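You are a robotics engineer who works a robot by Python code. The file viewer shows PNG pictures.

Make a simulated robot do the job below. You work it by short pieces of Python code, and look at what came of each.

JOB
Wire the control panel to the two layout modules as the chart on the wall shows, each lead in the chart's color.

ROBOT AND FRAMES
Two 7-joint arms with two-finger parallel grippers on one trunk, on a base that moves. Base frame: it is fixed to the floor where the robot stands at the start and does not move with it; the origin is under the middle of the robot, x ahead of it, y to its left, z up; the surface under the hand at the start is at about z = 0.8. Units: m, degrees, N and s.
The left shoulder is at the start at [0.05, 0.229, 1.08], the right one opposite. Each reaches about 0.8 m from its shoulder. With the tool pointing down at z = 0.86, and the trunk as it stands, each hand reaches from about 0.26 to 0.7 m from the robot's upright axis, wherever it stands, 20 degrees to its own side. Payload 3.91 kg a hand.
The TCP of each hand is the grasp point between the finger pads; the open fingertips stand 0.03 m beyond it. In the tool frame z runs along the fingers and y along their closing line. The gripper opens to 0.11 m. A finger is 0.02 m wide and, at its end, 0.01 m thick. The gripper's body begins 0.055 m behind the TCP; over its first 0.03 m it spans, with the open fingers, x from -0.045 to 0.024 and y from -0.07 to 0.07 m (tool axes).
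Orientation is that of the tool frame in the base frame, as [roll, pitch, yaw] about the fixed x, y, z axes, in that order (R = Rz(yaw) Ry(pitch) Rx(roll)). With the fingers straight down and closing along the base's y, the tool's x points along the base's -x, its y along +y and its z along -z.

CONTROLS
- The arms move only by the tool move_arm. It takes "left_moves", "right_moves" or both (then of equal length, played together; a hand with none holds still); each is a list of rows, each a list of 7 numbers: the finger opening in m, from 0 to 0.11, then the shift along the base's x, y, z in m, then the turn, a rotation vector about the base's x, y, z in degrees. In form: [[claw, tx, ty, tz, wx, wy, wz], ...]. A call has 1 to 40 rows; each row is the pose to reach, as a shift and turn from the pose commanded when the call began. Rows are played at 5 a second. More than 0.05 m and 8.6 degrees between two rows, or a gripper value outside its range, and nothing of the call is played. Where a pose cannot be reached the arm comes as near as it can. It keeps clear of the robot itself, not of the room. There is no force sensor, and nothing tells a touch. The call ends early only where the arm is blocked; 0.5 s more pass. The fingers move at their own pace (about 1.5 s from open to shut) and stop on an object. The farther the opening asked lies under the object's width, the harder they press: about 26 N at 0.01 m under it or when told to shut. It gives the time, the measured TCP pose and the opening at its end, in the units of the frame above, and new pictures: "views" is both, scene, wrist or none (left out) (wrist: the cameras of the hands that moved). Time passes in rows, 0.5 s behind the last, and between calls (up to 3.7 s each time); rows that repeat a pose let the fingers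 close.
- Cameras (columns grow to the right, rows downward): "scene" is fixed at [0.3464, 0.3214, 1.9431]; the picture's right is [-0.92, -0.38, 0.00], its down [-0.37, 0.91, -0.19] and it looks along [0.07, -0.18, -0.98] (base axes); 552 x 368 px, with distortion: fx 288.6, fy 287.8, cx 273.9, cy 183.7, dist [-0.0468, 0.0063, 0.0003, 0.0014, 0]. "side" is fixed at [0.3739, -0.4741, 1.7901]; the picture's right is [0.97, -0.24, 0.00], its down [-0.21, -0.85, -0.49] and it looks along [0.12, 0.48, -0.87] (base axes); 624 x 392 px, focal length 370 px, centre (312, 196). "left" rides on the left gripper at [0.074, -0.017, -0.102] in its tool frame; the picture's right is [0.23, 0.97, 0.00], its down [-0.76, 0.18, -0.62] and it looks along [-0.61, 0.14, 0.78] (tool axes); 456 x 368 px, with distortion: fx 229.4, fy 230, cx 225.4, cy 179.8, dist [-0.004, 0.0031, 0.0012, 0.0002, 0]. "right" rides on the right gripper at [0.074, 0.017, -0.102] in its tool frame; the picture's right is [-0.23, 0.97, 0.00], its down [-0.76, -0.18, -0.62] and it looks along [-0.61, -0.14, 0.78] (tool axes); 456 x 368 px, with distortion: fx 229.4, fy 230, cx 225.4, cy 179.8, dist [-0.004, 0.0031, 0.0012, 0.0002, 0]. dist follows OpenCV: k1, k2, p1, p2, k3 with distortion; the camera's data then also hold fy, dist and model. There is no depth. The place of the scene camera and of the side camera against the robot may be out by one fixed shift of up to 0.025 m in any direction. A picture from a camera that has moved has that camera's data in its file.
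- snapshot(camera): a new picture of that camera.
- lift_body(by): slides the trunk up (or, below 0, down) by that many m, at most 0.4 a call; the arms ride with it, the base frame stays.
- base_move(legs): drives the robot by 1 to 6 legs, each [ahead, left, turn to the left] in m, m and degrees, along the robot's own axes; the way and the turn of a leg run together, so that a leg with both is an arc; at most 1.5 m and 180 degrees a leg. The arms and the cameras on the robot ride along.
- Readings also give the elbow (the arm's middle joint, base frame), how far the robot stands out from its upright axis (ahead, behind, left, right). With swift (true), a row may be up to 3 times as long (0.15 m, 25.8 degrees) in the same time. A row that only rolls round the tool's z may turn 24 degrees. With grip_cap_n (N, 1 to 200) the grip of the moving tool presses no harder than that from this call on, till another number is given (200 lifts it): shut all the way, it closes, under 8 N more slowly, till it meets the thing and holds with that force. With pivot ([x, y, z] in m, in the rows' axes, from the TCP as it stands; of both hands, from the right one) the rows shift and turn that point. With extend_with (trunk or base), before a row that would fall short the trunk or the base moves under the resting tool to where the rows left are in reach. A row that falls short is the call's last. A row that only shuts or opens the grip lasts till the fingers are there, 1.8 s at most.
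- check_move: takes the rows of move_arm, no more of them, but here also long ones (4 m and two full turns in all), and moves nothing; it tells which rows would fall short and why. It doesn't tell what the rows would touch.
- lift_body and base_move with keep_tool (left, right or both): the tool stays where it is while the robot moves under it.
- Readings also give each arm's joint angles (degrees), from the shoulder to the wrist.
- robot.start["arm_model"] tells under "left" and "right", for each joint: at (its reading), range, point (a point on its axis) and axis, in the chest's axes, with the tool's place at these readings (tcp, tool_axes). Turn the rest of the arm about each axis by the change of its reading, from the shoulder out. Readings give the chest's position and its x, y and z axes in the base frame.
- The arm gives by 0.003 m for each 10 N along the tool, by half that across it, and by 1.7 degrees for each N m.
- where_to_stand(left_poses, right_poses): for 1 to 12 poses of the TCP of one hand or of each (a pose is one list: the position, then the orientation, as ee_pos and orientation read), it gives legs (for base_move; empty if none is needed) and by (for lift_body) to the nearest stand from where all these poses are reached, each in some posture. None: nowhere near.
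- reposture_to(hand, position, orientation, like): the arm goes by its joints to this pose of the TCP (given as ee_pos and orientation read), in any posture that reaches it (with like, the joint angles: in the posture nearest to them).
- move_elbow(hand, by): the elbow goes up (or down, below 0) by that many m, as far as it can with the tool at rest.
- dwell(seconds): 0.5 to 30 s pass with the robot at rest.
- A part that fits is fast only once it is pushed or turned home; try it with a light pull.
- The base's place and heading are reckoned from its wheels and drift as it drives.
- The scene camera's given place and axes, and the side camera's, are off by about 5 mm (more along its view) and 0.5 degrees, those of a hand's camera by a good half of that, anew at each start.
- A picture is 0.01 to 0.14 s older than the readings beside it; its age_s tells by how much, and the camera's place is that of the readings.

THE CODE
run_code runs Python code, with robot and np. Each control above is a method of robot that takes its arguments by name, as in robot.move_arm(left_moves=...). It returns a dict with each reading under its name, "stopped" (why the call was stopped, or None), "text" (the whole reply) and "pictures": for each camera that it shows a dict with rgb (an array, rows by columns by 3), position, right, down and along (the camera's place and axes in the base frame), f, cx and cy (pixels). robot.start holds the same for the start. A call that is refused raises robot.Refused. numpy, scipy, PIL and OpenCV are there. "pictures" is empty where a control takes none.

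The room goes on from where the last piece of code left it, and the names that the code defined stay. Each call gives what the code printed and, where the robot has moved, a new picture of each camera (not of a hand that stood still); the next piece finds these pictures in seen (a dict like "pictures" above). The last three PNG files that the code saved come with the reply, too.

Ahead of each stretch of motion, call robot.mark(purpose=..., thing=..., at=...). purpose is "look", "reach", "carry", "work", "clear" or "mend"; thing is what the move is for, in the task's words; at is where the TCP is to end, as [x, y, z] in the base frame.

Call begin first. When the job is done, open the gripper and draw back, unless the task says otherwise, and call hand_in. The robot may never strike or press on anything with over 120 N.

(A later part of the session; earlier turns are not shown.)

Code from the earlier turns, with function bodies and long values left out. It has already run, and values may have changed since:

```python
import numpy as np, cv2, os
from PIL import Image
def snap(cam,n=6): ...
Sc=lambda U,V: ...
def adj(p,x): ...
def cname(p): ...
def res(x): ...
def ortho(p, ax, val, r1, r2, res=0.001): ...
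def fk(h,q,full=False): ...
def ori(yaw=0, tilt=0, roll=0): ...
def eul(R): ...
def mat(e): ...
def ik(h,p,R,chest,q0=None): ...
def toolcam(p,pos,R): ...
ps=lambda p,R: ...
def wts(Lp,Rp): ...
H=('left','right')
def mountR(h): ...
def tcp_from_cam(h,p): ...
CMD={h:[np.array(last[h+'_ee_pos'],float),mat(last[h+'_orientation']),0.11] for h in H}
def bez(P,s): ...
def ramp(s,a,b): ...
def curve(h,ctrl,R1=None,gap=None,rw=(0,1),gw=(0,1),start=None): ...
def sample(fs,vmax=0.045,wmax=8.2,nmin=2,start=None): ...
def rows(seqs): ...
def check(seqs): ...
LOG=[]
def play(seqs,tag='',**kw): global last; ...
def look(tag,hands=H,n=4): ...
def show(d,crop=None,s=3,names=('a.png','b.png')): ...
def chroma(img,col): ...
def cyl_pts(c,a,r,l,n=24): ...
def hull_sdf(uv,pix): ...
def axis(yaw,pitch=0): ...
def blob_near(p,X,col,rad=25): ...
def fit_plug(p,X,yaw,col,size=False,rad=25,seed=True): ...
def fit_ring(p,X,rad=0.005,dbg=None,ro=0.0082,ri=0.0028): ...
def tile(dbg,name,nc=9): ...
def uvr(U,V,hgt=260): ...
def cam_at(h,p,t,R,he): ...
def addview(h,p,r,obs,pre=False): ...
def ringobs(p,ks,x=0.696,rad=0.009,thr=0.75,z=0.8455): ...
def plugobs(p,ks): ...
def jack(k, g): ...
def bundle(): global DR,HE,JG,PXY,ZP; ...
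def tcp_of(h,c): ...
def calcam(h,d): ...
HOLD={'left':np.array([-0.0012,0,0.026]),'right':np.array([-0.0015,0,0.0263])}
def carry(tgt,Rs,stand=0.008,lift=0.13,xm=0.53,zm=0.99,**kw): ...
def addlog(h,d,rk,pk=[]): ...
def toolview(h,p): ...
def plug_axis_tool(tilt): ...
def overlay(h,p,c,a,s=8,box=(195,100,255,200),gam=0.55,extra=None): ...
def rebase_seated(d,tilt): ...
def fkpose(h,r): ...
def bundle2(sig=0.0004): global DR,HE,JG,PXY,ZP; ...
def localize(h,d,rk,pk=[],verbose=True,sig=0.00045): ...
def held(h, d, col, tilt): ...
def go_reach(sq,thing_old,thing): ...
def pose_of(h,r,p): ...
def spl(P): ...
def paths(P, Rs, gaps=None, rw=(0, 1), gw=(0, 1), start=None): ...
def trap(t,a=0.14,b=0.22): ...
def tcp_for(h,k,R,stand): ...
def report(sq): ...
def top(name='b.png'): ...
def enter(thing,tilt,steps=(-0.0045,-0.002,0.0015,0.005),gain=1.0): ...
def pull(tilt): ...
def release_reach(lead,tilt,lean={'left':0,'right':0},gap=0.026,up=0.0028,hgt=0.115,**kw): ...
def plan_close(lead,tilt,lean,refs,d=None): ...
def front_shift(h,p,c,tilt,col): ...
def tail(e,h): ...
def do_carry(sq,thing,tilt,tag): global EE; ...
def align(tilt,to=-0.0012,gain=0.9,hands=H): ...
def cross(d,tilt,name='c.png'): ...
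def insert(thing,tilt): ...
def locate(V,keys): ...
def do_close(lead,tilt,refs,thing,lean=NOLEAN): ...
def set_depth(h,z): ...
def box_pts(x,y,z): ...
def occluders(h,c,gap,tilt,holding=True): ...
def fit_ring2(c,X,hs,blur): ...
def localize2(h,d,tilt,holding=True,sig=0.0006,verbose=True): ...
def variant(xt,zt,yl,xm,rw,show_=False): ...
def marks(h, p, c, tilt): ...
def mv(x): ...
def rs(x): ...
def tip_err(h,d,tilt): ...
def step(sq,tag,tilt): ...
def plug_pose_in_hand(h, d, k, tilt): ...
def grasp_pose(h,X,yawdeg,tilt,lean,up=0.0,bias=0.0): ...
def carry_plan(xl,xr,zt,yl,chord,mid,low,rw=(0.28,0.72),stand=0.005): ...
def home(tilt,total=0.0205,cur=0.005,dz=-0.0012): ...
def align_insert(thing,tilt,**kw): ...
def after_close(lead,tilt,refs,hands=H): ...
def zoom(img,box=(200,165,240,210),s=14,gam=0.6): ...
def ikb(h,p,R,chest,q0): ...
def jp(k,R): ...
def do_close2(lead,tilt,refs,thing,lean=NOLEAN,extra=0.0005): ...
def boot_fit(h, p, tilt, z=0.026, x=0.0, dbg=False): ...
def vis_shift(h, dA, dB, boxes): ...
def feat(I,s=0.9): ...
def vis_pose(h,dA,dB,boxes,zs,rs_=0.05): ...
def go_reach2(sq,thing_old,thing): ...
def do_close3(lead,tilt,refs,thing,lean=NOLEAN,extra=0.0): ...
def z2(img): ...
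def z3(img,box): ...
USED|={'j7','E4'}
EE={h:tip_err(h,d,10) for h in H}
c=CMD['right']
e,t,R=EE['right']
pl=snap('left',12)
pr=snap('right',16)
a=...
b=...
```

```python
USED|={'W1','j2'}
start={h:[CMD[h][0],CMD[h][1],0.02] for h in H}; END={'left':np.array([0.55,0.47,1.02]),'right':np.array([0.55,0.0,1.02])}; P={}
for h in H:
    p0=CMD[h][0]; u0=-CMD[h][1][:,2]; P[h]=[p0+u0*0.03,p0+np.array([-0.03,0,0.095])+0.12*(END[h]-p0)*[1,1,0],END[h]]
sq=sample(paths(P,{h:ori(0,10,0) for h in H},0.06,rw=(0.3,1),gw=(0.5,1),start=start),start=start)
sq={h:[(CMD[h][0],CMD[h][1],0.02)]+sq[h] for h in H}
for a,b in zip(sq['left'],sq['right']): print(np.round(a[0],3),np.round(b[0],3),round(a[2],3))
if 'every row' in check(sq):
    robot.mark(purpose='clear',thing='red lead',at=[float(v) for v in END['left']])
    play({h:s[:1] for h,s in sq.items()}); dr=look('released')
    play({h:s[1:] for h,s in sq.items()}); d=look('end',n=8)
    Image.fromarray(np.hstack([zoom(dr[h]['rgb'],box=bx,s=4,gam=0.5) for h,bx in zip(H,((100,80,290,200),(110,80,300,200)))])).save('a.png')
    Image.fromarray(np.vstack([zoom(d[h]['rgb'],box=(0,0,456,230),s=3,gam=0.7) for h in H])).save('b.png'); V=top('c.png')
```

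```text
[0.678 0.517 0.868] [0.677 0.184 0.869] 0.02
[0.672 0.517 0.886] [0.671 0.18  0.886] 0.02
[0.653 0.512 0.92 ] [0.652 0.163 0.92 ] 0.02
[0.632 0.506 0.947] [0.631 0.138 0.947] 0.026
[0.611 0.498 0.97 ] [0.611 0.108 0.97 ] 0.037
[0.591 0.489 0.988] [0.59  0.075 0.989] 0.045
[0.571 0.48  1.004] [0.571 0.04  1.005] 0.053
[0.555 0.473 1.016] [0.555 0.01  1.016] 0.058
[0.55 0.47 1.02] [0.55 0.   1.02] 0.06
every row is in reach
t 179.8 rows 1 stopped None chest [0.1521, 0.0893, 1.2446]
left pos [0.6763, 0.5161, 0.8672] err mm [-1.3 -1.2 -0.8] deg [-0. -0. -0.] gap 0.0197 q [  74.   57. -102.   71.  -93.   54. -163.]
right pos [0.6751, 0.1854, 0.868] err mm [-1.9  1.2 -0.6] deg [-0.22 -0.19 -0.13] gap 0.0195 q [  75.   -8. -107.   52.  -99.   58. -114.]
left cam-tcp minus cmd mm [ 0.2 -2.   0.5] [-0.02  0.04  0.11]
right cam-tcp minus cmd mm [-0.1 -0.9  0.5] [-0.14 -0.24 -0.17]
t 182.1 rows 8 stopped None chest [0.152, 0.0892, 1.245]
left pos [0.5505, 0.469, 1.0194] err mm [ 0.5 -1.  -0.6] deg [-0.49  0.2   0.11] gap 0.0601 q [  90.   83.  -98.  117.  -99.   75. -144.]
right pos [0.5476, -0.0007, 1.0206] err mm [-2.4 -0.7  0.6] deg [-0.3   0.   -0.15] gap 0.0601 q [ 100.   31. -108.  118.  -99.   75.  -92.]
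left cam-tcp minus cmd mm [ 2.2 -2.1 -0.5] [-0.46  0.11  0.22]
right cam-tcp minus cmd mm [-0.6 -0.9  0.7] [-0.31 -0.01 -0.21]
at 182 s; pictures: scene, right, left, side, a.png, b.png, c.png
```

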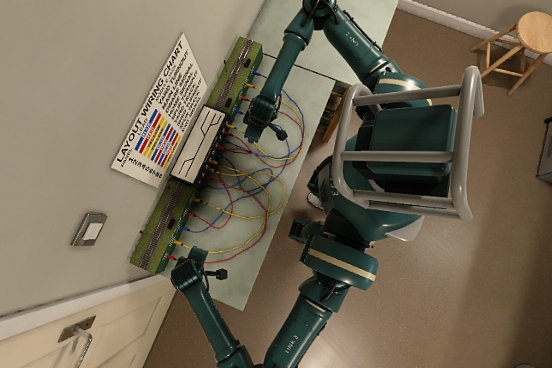

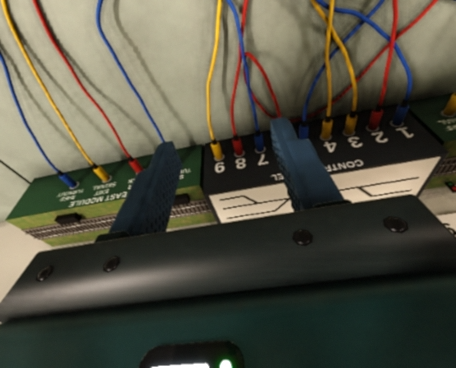

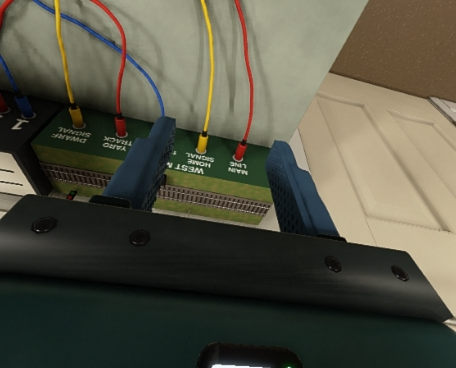

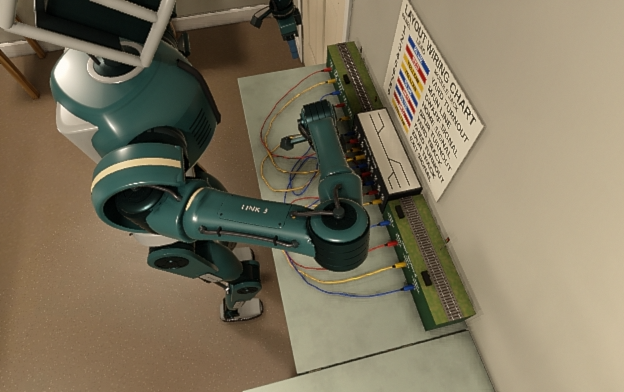

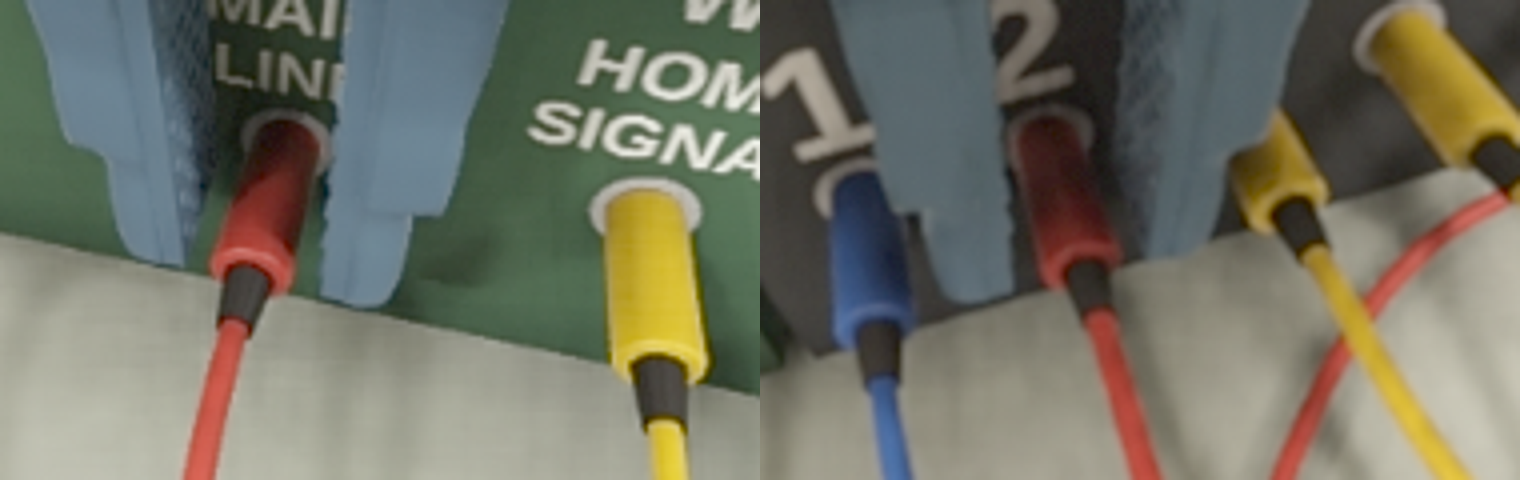

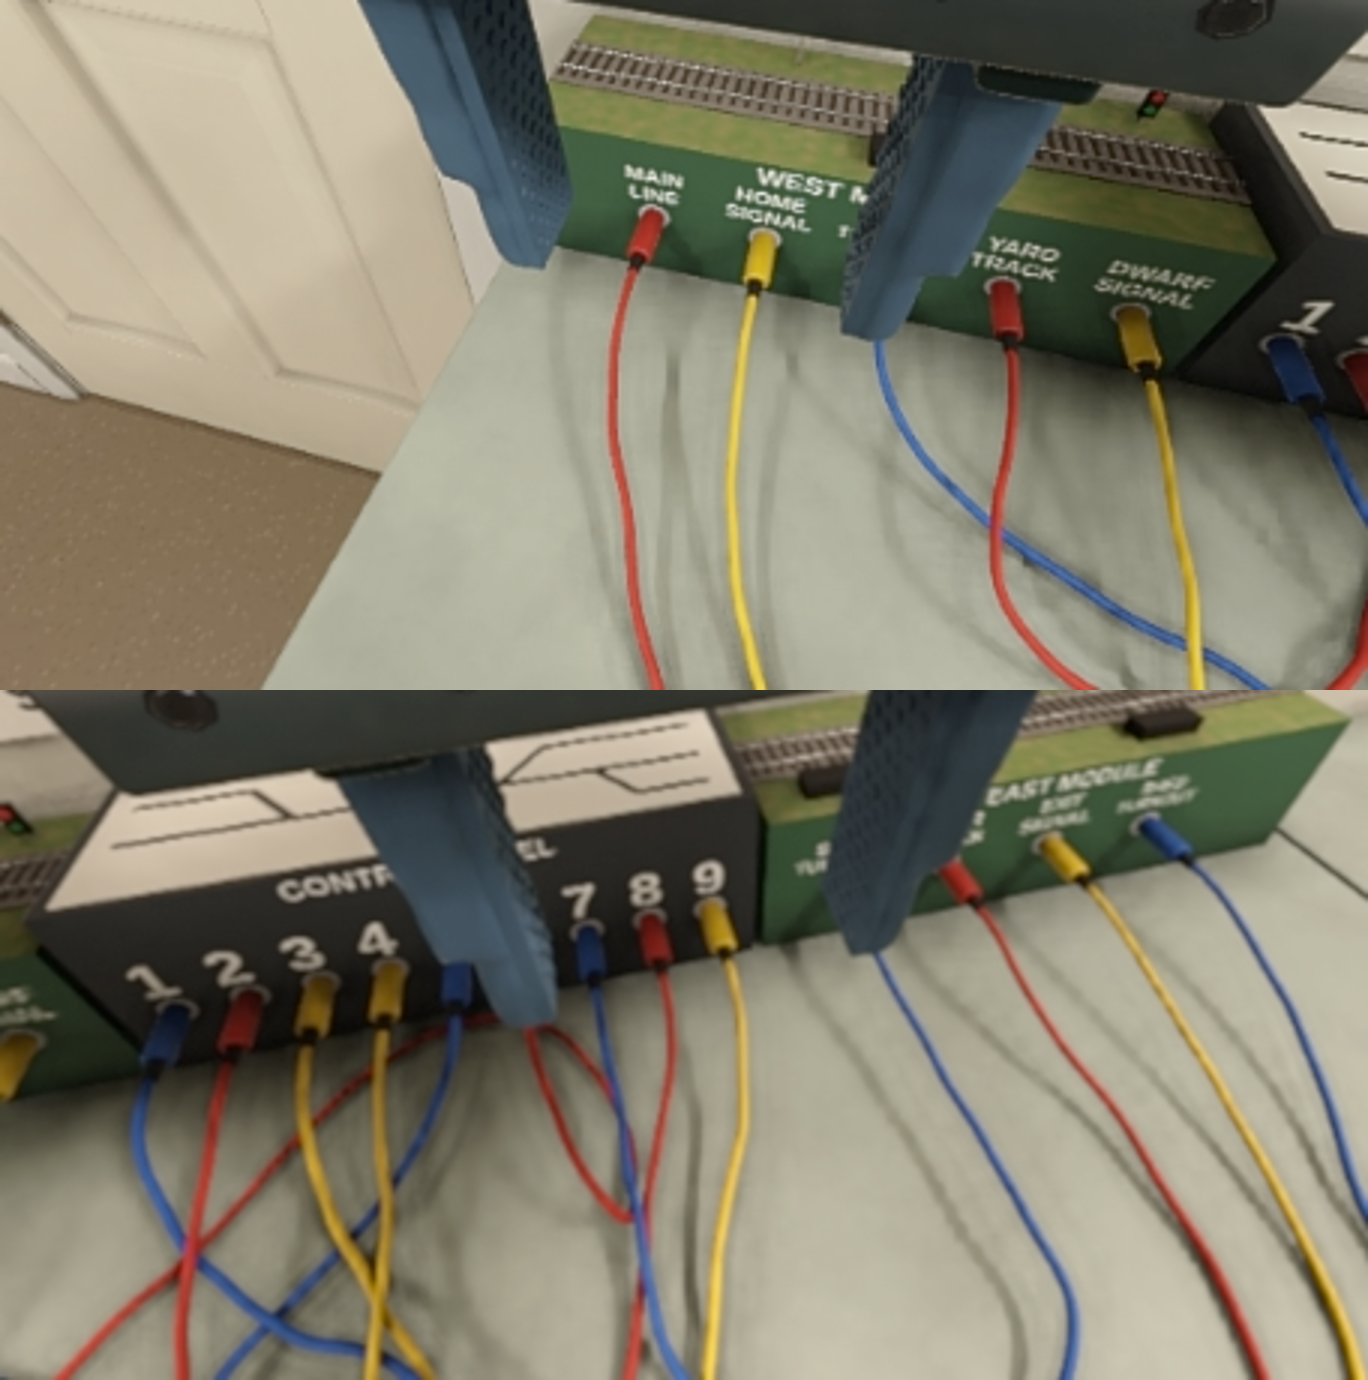

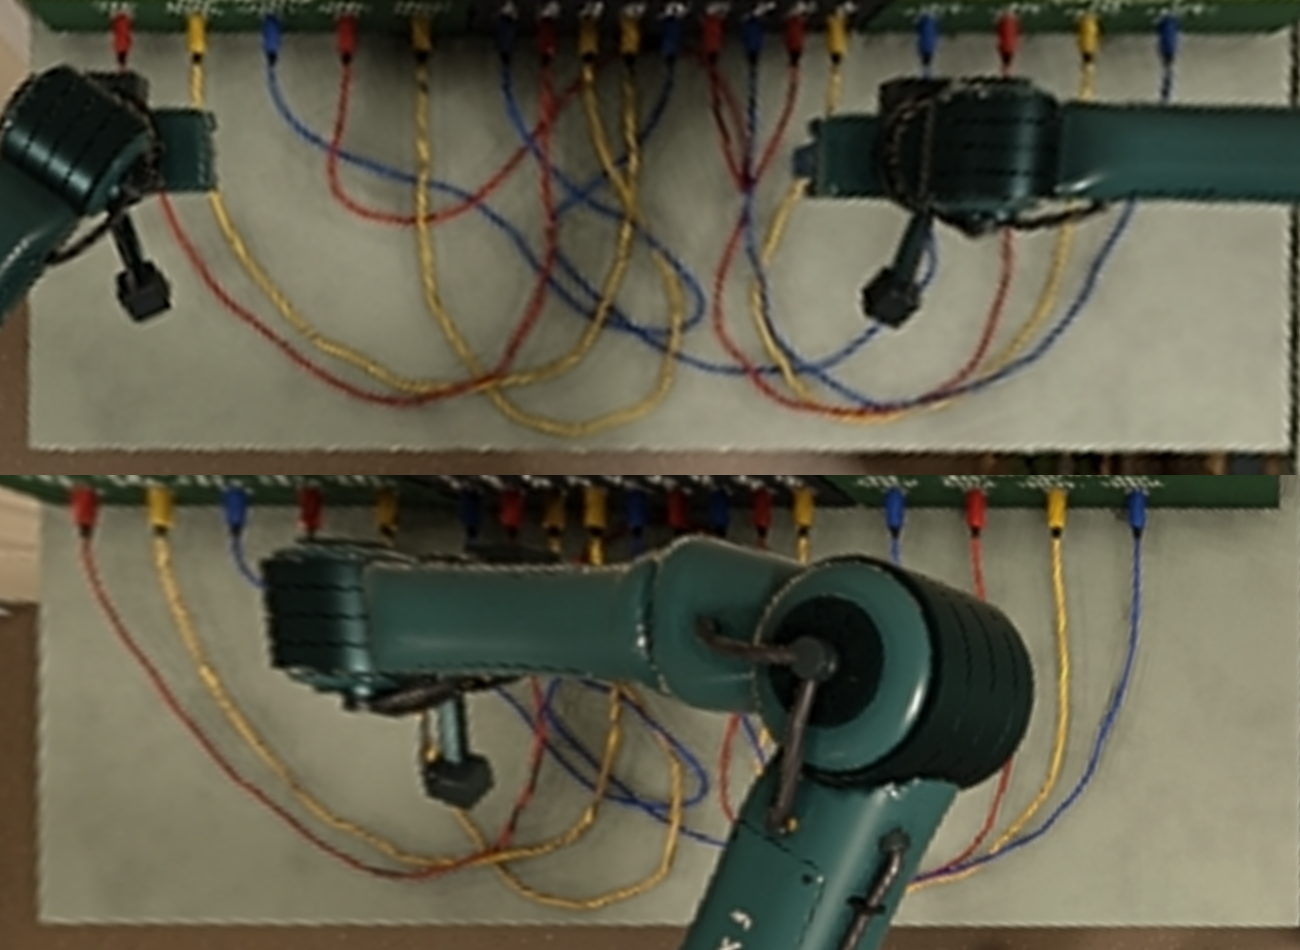

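```python
ps_=snap('side',16); pc_=snap('scene',16)
def warp(img,quad,W=900,Hh=640):
    M=cv2.getPerspectiveTransform(np.float32(quad),np.float32([[0,0],[W,0],[W,Hh],[0,Hh]])); return cv2.warpPerspective(img,M,(W,Hh),flags=cv2.INTER_CUBIC)
a=warp(pc_['rgb'],[[111,167],[183,32],[207,88],[158,188]],800,560)
b=warp(ps_['rgb'],[[411,-10],[484,125],[437,201],[384,85]],800,560)
Image.fromarray(np.hstack([a,b])).save('a.png')
```

```text
at 182 s; pictures: a.png
```

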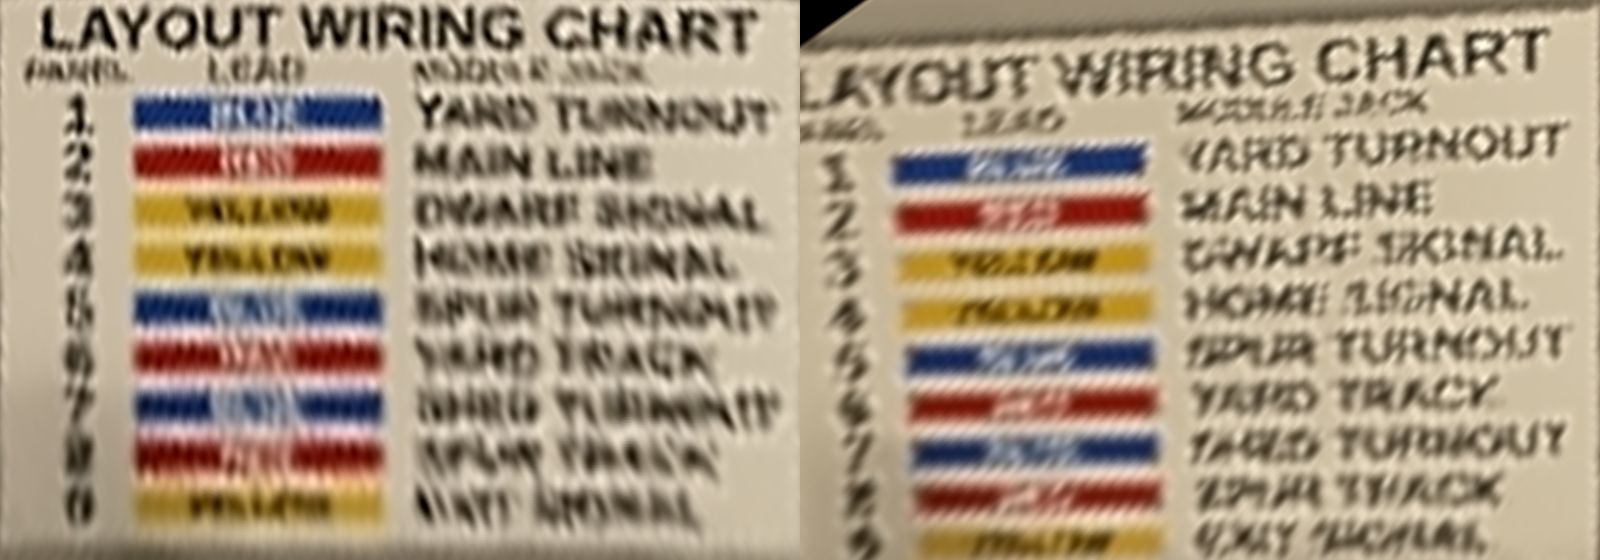

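Request:
hand_in()

```text
Handed in.
```

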